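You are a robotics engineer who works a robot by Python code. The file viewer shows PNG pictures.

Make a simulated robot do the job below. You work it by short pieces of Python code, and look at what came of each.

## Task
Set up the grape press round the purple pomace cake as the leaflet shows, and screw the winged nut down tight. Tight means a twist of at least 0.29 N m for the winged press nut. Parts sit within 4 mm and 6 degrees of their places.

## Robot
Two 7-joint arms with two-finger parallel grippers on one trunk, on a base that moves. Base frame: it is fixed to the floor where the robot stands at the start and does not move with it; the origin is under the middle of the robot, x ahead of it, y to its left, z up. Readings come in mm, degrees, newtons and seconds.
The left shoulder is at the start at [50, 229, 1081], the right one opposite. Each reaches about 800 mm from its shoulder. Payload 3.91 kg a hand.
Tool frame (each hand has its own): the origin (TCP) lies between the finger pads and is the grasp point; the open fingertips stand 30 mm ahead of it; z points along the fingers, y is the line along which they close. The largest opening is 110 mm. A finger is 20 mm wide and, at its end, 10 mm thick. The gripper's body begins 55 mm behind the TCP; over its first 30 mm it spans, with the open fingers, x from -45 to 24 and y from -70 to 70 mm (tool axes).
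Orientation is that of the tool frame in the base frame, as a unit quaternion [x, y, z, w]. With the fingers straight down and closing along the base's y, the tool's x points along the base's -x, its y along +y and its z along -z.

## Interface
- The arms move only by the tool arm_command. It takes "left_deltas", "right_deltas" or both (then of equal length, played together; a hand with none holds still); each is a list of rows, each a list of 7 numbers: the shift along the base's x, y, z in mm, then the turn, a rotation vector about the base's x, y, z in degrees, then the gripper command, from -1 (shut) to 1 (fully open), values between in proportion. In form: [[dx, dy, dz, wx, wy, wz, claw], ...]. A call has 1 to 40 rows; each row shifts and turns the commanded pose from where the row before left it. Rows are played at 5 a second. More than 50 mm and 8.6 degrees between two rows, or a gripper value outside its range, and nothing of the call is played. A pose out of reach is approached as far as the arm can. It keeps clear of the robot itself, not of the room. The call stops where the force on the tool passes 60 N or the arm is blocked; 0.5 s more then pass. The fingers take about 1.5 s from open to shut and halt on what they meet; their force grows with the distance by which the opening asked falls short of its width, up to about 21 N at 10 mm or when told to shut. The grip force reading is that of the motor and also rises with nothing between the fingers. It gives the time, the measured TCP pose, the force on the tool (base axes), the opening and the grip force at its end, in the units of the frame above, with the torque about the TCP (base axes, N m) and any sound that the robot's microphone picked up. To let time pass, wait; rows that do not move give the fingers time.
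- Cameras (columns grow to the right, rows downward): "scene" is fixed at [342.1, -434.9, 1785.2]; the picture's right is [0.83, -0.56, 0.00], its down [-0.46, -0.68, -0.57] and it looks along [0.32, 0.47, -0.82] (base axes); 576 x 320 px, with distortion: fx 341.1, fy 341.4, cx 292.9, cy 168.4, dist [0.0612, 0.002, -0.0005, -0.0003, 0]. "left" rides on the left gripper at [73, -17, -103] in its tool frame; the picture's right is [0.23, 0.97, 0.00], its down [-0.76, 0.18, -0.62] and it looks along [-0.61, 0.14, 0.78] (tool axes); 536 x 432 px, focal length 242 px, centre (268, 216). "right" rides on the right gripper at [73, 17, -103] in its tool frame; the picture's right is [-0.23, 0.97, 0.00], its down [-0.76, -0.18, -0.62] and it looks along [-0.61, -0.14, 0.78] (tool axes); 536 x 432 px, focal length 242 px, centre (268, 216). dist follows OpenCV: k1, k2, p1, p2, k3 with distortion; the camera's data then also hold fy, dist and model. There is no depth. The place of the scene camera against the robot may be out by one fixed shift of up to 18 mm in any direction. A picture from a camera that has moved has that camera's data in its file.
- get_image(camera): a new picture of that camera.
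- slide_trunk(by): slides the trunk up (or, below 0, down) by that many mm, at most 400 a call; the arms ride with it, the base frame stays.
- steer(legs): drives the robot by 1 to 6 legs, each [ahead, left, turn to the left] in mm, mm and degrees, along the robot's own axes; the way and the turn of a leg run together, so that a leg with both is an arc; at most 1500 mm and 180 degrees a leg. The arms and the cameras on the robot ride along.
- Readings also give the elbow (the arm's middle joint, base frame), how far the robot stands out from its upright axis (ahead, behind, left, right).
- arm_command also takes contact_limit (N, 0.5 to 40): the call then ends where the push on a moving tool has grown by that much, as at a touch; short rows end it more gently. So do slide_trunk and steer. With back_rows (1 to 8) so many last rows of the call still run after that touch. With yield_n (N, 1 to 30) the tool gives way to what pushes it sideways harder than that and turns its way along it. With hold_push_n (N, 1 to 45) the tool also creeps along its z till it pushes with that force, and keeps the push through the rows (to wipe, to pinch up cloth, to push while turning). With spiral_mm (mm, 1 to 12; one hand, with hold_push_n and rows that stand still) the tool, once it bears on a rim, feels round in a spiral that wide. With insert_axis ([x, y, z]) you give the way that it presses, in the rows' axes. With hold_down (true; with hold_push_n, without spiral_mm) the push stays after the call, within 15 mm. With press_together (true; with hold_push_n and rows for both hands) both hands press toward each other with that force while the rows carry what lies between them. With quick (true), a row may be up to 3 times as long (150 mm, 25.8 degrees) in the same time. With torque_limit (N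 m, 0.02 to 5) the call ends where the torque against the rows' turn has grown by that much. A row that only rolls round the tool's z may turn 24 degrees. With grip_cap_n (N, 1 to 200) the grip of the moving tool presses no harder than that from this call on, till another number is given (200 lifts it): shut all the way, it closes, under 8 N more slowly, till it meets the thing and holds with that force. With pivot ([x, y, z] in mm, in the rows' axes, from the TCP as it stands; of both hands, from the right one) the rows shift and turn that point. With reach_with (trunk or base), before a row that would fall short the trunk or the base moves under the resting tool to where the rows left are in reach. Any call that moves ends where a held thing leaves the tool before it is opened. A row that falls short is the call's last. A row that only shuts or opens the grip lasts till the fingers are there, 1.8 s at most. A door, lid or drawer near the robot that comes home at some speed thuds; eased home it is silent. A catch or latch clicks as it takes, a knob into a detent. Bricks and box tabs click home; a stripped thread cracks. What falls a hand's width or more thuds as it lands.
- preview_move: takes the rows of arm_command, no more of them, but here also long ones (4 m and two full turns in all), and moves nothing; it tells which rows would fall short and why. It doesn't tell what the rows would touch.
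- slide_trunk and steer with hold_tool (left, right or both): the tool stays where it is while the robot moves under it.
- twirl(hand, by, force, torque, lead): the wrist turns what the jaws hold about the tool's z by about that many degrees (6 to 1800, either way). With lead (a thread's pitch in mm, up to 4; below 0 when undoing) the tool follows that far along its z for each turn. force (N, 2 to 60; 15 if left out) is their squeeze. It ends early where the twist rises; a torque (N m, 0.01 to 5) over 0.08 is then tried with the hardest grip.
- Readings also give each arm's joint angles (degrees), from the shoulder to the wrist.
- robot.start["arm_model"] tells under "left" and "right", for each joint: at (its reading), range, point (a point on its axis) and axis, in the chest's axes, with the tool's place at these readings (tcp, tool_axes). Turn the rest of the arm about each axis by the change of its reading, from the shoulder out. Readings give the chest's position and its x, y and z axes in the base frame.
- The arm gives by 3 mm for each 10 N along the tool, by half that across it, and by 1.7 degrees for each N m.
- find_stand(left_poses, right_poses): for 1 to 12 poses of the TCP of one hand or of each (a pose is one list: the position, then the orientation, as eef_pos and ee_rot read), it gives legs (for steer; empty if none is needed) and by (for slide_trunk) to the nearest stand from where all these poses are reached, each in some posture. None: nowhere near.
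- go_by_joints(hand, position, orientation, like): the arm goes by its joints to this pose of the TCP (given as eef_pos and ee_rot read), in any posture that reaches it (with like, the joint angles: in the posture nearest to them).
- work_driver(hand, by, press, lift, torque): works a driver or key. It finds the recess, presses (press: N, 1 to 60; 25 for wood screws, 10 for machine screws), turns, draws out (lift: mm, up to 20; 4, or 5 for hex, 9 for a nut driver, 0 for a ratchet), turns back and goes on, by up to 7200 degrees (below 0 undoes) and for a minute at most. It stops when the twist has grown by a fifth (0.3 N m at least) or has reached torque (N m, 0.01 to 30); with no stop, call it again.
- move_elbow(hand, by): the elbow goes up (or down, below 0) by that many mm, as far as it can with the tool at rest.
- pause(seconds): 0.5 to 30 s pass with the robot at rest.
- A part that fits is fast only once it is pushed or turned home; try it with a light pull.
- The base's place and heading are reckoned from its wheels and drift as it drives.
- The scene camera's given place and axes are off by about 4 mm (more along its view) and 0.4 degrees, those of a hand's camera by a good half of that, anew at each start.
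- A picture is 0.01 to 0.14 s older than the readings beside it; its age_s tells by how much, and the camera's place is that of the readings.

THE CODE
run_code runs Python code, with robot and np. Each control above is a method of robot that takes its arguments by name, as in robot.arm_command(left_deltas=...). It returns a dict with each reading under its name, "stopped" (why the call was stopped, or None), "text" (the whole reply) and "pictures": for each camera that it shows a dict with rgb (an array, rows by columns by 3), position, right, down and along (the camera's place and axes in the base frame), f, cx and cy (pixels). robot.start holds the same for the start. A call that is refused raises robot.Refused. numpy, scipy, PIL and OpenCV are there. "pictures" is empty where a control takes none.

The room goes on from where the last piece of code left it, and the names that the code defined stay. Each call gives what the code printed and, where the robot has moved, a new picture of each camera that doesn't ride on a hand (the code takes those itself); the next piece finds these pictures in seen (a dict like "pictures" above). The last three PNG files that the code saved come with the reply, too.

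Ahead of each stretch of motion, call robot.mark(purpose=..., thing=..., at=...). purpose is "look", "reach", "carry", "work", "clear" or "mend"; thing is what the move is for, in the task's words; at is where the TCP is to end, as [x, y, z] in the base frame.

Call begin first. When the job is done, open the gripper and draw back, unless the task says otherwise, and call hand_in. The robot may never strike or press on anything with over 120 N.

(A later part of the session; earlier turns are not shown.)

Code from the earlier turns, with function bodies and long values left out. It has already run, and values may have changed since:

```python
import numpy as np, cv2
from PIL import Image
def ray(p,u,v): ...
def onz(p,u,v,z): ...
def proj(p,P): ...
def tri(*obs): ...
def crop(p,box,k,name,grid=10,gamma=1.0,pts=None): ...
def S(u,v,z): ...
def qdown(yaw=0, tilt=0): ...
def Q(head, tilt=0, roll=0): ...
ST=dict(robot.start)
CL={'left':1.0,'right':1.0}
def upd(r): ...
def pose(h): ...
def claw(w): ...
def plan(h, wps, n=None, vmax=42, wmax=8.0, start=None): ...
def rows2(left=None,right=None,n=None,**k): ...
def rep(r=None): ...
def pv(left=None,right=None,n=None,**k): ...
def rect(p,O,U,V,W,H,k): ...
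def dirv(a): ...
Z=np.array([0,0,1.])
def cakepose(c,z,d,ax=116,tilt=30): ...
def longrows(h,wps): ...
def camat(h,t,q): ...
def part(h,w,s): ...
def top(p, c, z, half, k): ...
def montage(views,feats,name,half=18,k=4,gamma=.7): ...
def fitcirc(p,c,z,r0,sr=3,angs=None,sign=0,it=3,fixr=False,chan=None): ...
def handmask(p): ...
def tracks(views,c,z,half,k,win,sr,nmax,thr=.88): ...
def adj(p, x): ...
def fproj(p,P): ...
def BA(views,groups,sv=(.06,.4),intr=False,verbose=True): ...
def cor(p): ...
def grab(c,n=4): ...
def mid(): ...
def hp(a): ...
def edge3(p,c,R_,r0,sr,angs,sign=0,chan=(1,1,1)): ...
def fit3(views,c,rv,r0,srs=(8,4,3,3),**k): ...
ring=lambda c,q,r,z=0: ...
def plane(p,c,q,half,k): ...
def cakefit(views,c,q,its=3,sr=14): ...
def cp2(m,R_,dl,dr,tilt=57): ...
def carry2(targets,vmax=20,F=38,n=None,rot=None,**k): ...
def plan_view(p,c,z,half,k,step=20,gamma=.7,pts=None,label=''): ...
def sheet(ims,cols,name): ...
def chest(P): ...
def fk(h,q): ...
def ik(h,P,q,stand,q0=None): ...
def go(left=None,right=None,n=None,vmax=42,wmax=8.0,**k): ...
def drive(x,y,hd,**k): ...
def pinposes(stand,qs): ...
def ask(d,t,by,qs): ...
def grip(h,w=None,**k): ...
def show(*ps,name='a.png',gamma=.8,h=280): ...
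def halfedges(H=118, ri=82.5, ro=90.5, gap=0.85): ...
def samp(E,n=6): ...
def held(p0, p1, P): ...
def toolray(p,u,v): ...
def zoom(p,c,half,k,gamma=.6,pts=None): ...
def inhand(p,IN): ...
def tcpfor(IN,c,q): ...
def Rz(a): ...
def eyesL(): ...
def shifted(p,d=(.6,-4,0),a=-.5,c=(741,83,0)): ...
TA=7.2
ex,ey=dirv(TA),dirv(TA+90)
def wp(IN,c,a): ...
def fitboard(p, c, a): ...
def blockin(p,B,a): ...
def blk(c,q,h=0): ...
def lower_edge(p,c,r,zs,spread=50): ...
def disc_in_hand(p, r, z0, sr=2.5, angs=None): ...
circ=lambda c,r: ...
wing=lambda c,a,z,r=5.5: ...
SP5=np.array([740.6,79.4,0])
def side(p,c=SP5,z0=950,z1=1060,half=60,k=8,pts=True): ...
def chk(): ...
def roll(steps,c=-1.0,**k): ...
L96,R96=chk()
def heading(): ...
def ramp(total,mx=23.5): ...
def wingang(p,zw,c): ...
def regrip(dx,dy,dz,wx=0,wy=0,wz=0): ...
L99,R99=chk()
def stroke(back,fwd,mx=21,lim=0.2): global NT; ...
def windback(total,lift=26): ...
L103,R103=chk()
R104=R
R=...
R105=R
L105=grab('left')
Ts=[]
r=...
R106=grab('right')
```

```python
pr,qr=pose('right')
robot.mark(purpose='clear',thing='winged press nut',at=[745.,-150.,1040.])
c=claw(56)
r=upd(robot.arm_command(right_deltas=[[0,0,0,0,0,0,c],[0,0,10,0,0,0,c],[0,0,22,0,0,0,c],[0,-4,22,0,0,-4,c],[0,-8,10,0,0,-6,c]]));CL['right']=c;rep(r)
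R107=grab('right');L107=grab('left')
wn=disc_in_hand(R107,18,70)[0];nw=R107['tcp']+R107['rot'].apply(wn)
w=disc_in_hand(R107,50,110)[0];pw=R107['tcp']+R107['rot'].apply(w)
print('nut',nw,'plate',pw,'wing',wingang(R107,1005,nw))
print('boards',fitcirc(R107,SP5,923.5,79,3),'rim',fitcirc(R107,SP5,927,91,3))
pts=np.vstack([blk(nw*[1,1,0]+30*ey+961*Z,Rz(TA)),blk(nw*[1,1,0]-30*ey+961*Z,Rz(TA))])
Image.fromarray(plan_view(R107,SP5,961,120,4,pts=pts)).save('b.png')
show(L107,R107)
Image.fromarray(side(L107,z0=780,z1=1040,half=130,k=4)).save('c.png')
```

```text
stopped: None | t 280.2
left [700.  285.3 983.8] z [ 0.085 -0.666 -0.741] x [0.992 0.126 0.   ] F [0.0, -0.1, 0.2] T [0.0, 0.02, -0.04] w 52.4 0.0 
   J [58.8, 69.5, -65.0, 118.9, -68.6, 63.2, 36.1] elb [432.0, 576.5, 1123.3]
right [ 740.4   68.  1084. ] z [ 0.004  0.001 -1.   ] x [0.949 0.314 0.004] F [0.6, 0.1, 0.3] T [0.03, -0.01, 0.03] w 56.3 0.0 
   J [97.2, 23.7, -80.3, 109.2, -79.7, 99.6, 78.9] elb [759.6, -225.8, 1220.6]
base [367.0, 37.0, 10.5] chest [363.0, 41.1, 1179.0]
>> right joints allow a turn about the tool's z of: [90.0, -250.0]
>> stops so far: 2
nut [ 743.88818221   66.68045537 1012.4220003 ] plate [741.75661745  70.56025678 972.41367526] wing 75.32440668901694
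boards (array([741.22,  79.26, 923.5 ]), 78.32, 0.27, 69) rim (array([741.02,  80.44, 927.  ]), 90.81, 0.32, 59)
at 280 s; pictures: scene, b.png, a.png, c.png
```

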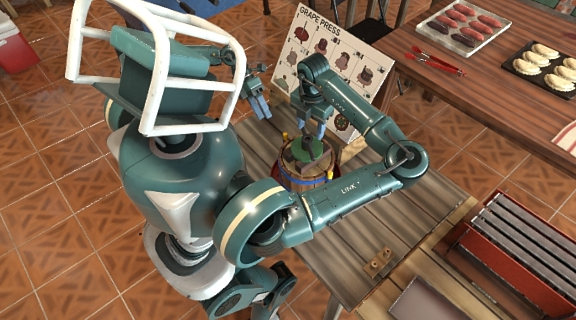

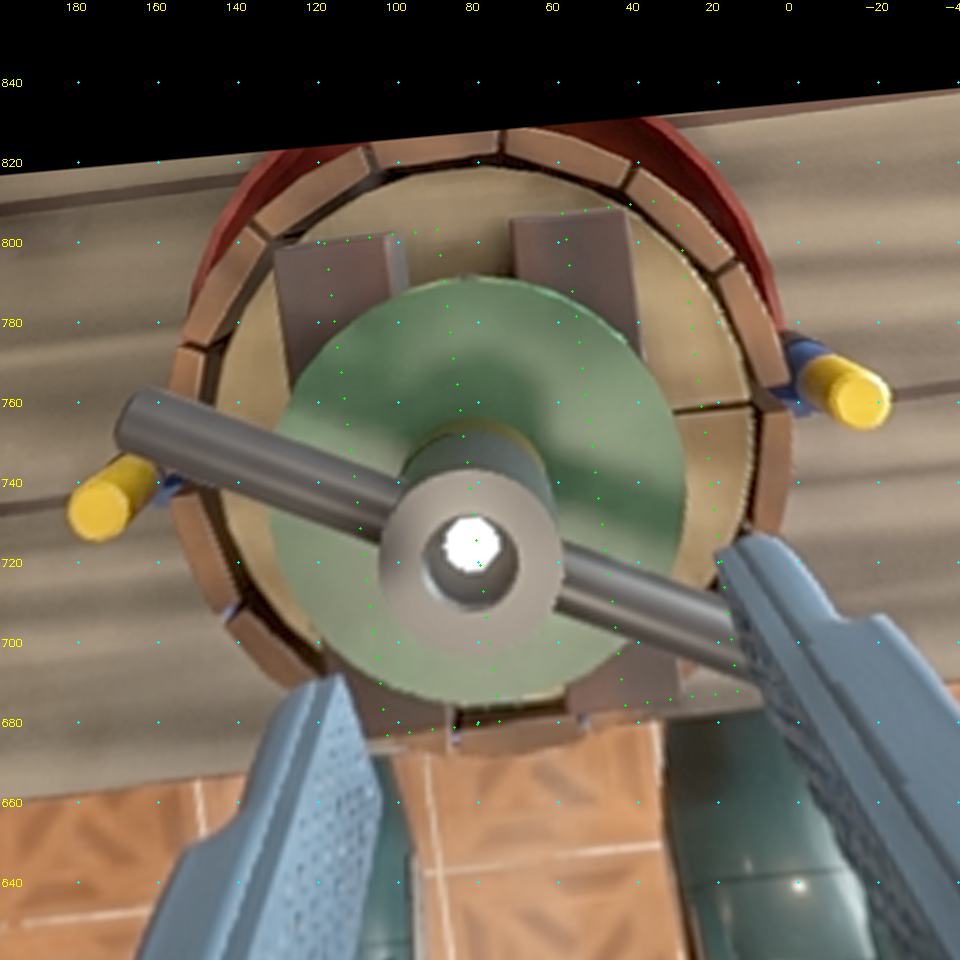

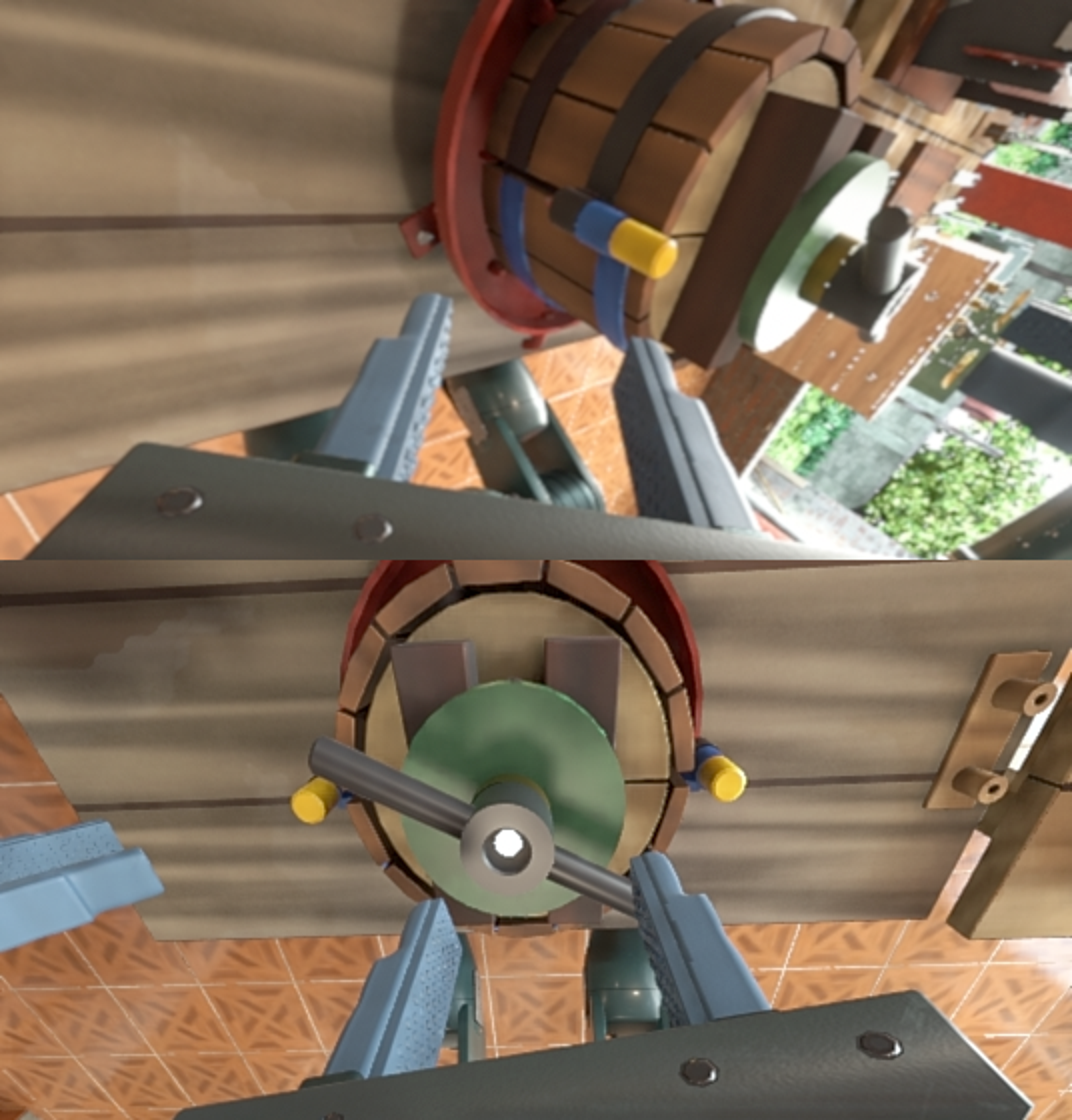

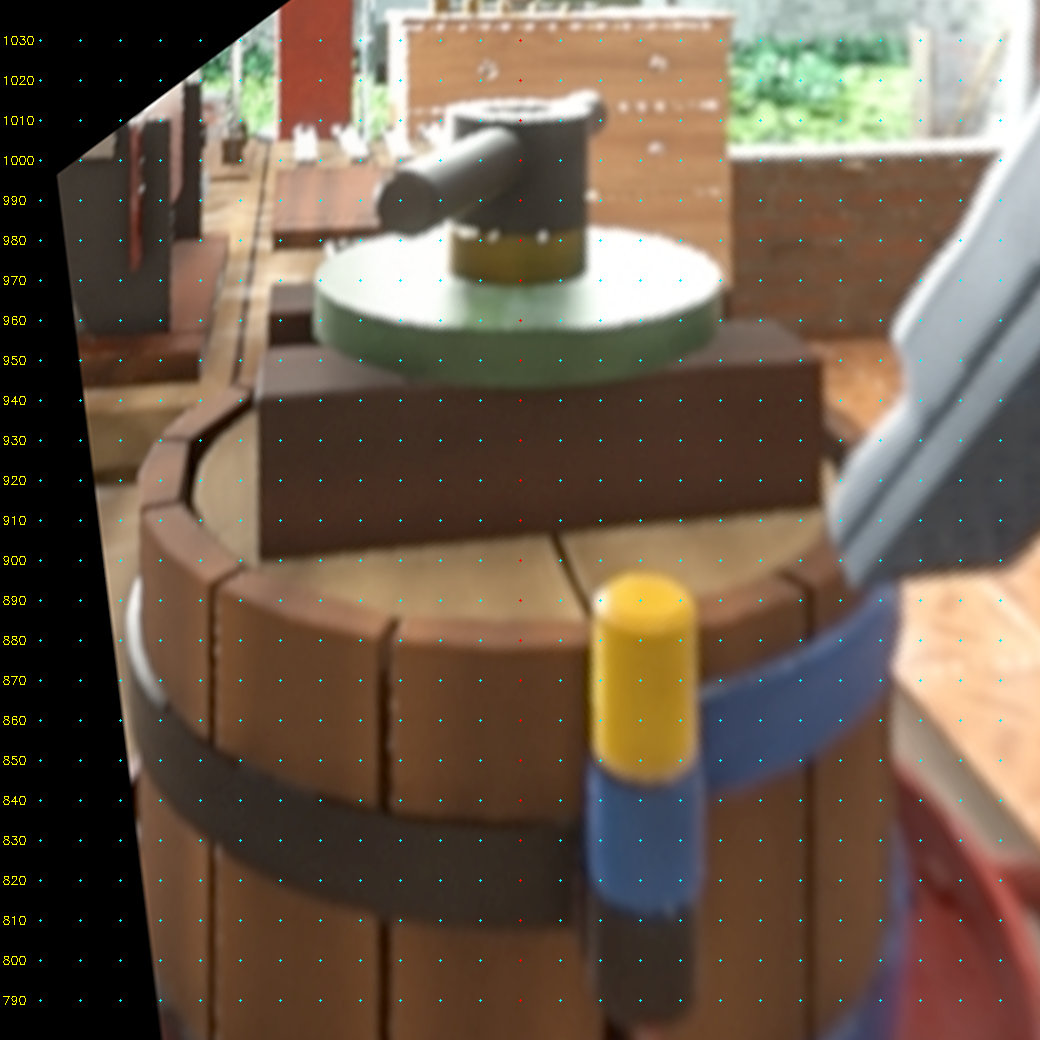

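```python
n_=fitcirc(R107,SP5,1012.5,18,3);p_=fitcirc(R107,SP5,972.5,50,3);print('nut',n_,'plate',p_,'wing',wingang(R107,1005,n_[0]))
C=n_[0]*[1,1,0]
pts=np.vstack([blk(C+30*ey+960*Z,Rz(TA)),blk(C-30*ey+960*Z,Rz(TA))])
Image.fromarray(plan_view(R107,SP5,960,120,4,pts=pts)).save('b.png')
sheet([zoom(R96,(55,137),55,8,gamma=.6),zoom(R99,(60,150),55,8,gamma=.6)],2,'a.png')
```

```text
nut (array([ 741.2 ,   80.41, 1012.5 ]), 18.04, 0.11, 72) plate (array([741.63,  80.13, 972.5 ]), 50.28, 0.38, 68) wing 67.82440668901694
at 280 s; pictures: b.png, a.png
```

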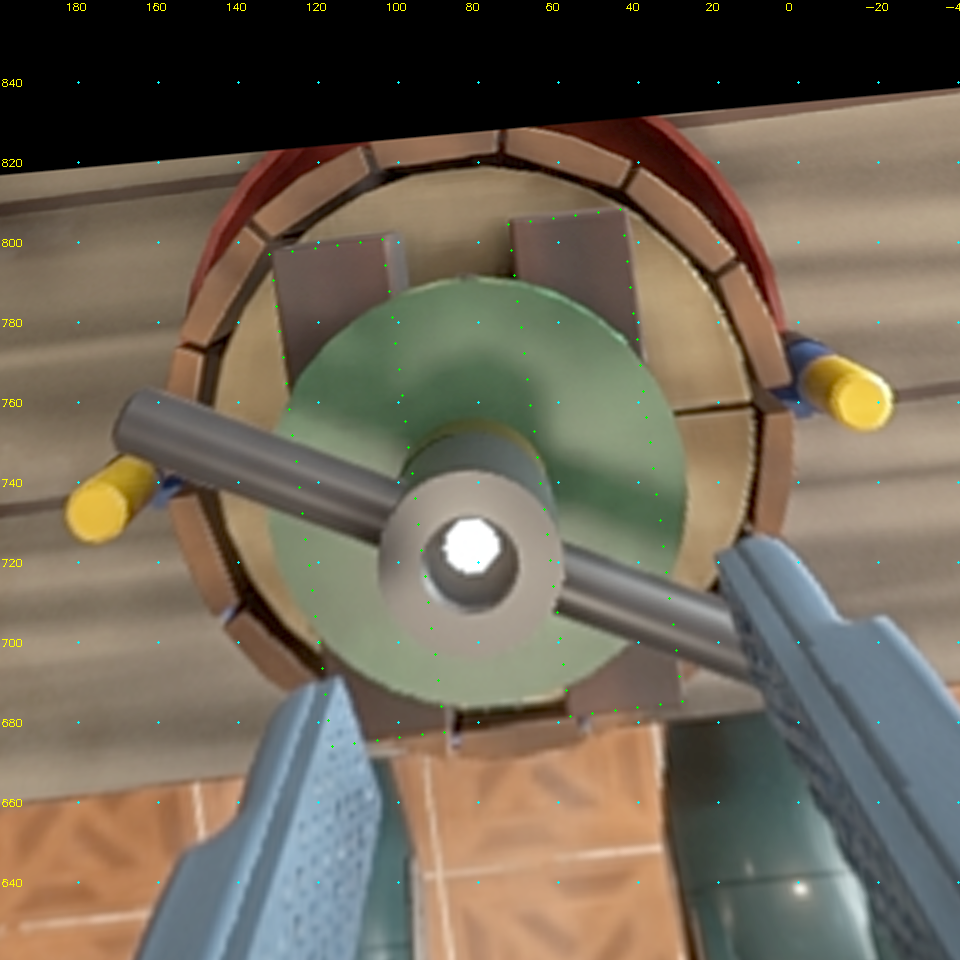

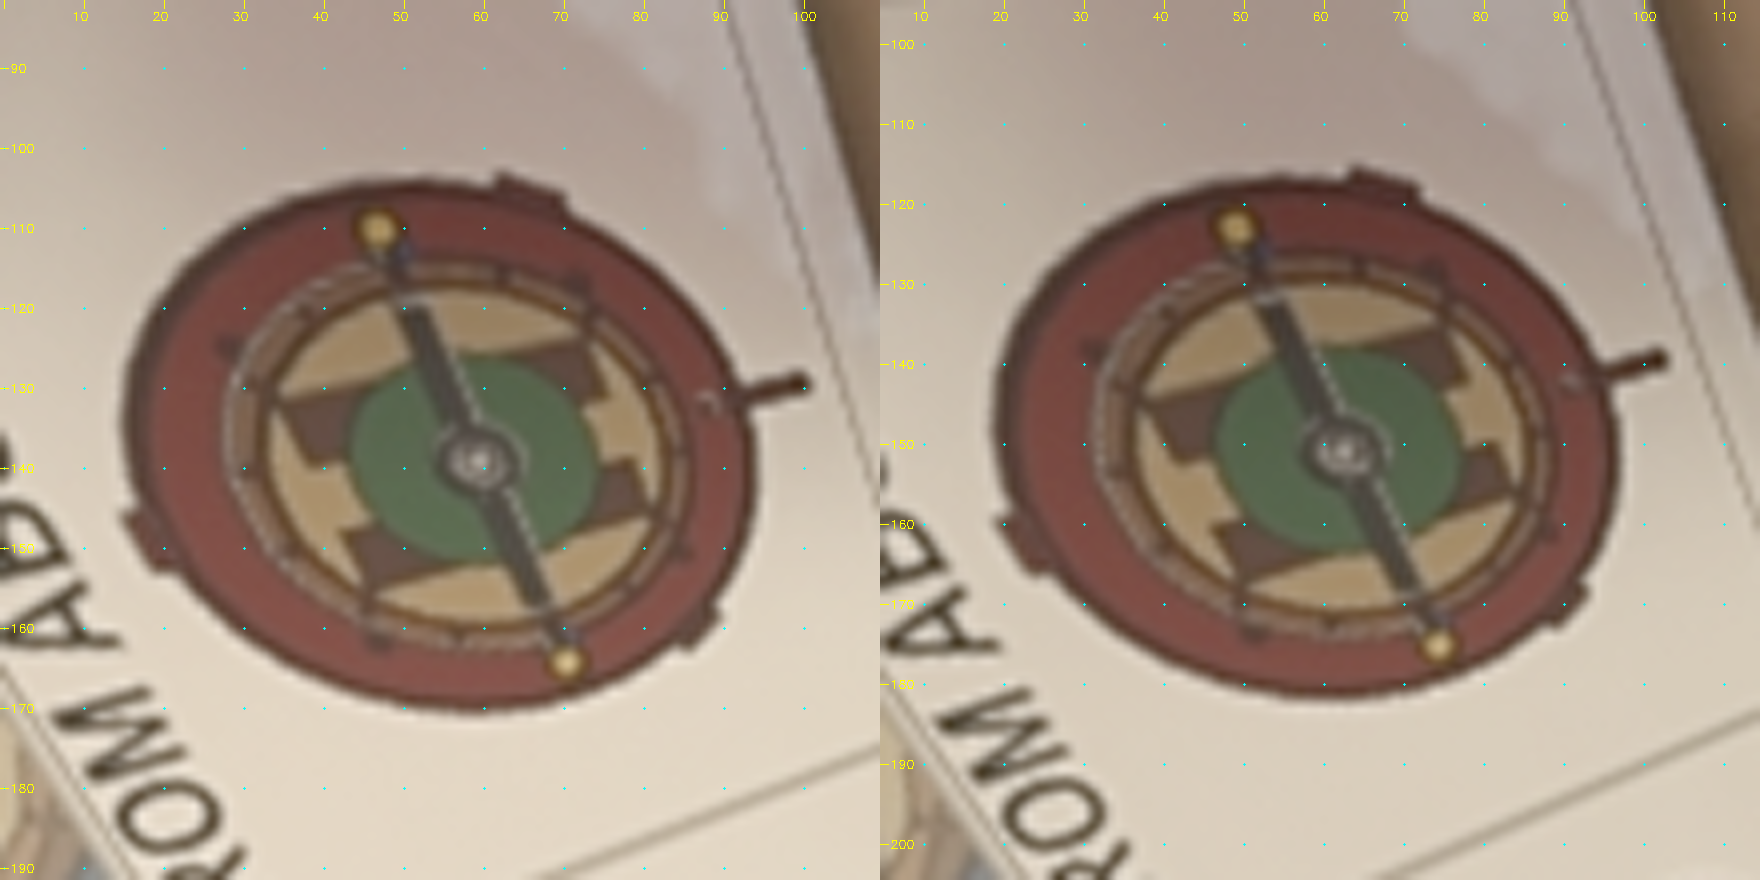

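```python
robot.mark(purpose='clear',thing='winged press nut',at=[755.,-120.,1075.])
go(right=[(np.array([755,-120,1075.]),Q(7.2),1.0)])
S108=grab('scene');R108=grab('right');L108=grab('left')
Image.fromarray(S108['rgb']).resize((1728,960),Image.BICUBIC).save('b.png');show(L108,R108)
```

```text
stopped: None | t 282.1
left [700.  285.4 983.7] z [ 0.085 -0.666 -0.741] x [0.992 0.126 0.   ] F [0.0, 0.4, -0.9] T [0.0, -0.04, -0.03] w 52.4 0.1 
   J [58.8, 69.5, -65.0, 118.9, -68.6, 63.2, 36.1] elb [432.0, 576.5, 1123.3]
right [ 754.6 -118.7 1074.4] z [-0.002 -0.    -1.   ] x [ 0.992  0.126 -0.002] F [-0.2, 0.2, -0.1] T [-0.02, -0.02, 0.0] w 110.2 0.1 
   J [93.6, 60.0, -76.5, 125.0, -78.6, 102.5, 69.6] elb [670.2, -401.9, 1194.5]
base [367.0, 37.0, 10.5] chest [363.0, 41.2, 1179.0]
>> right joints allow a turn about the tool's z of: [100.0, -240.0]
>> stops so far: 2
at 282 s; pictures: scene, b.png, a.png
```

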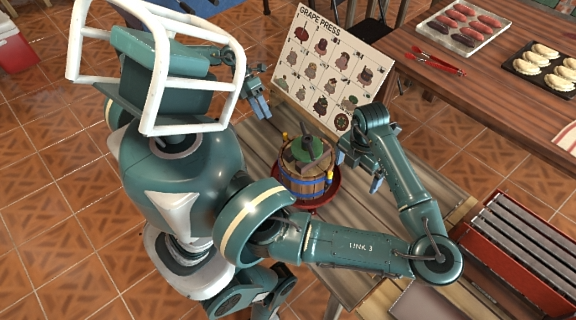

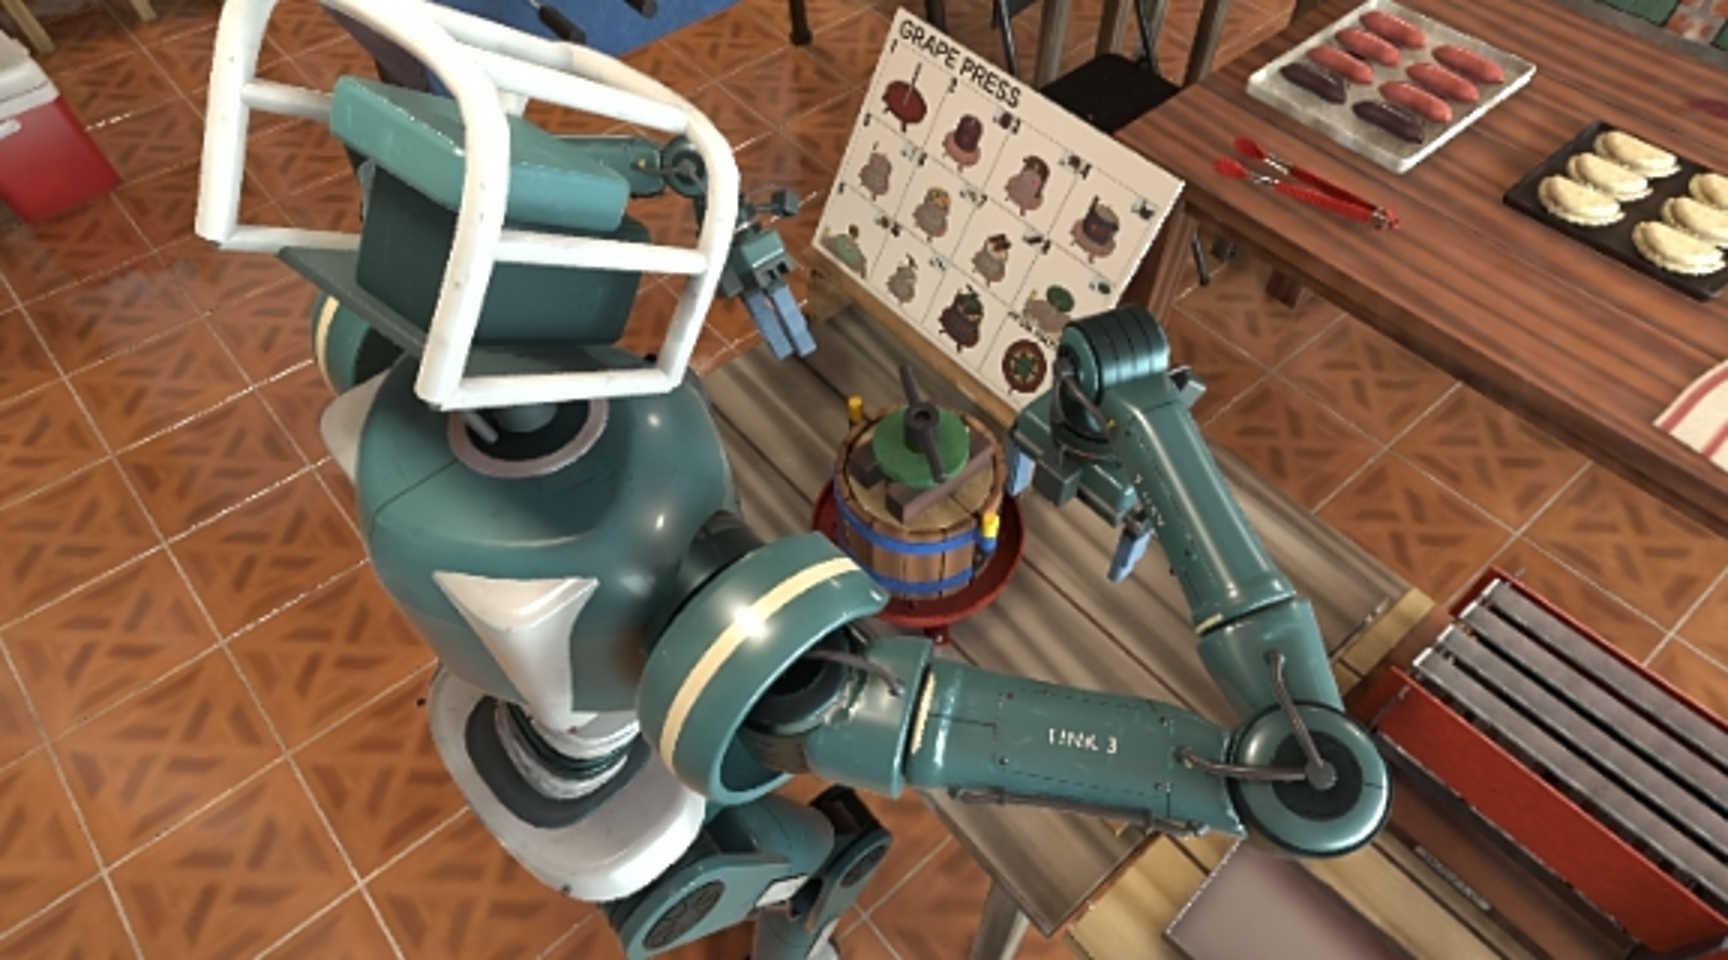

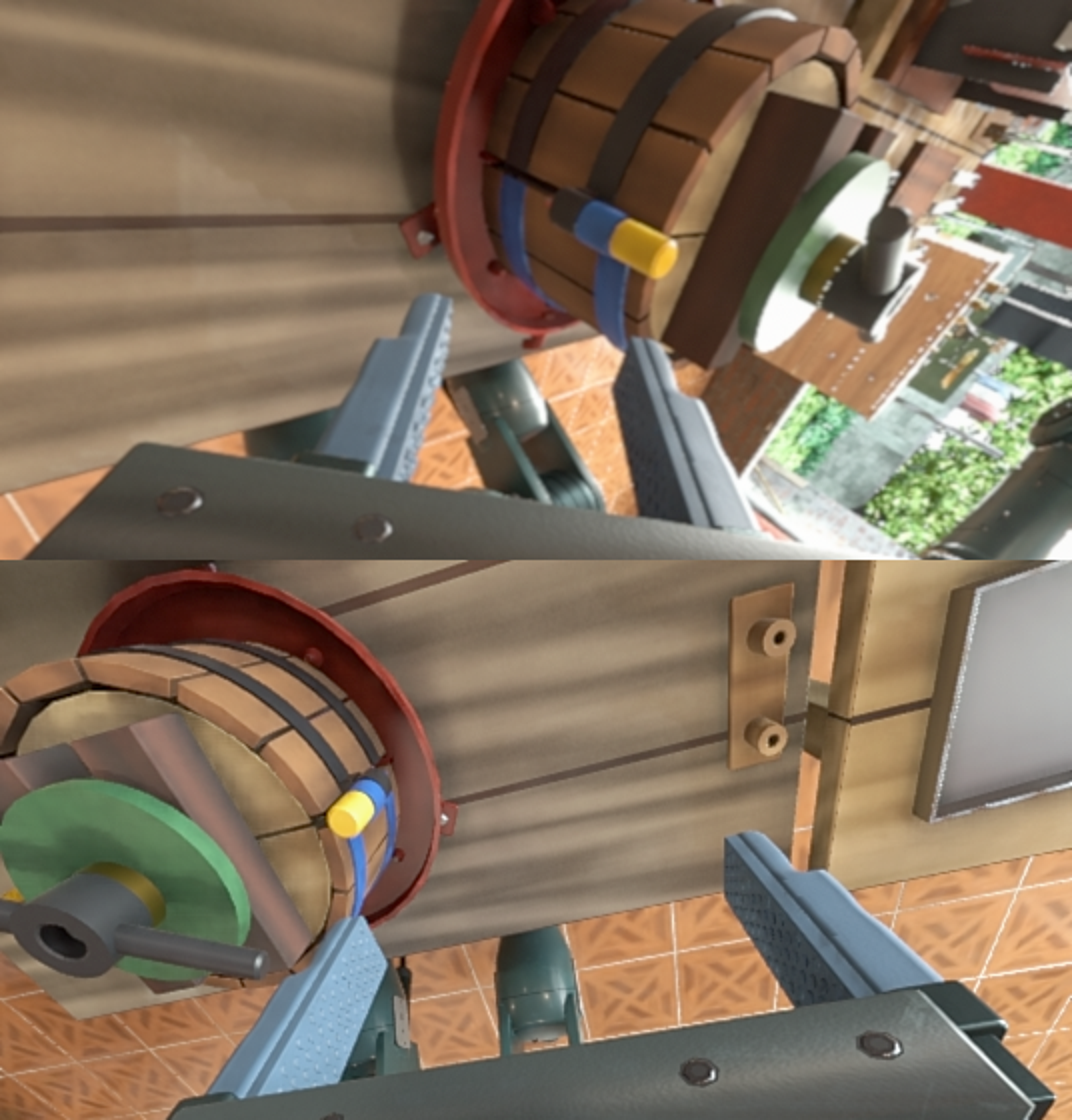

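Request:
hand_in()

```text
Handed in.
```

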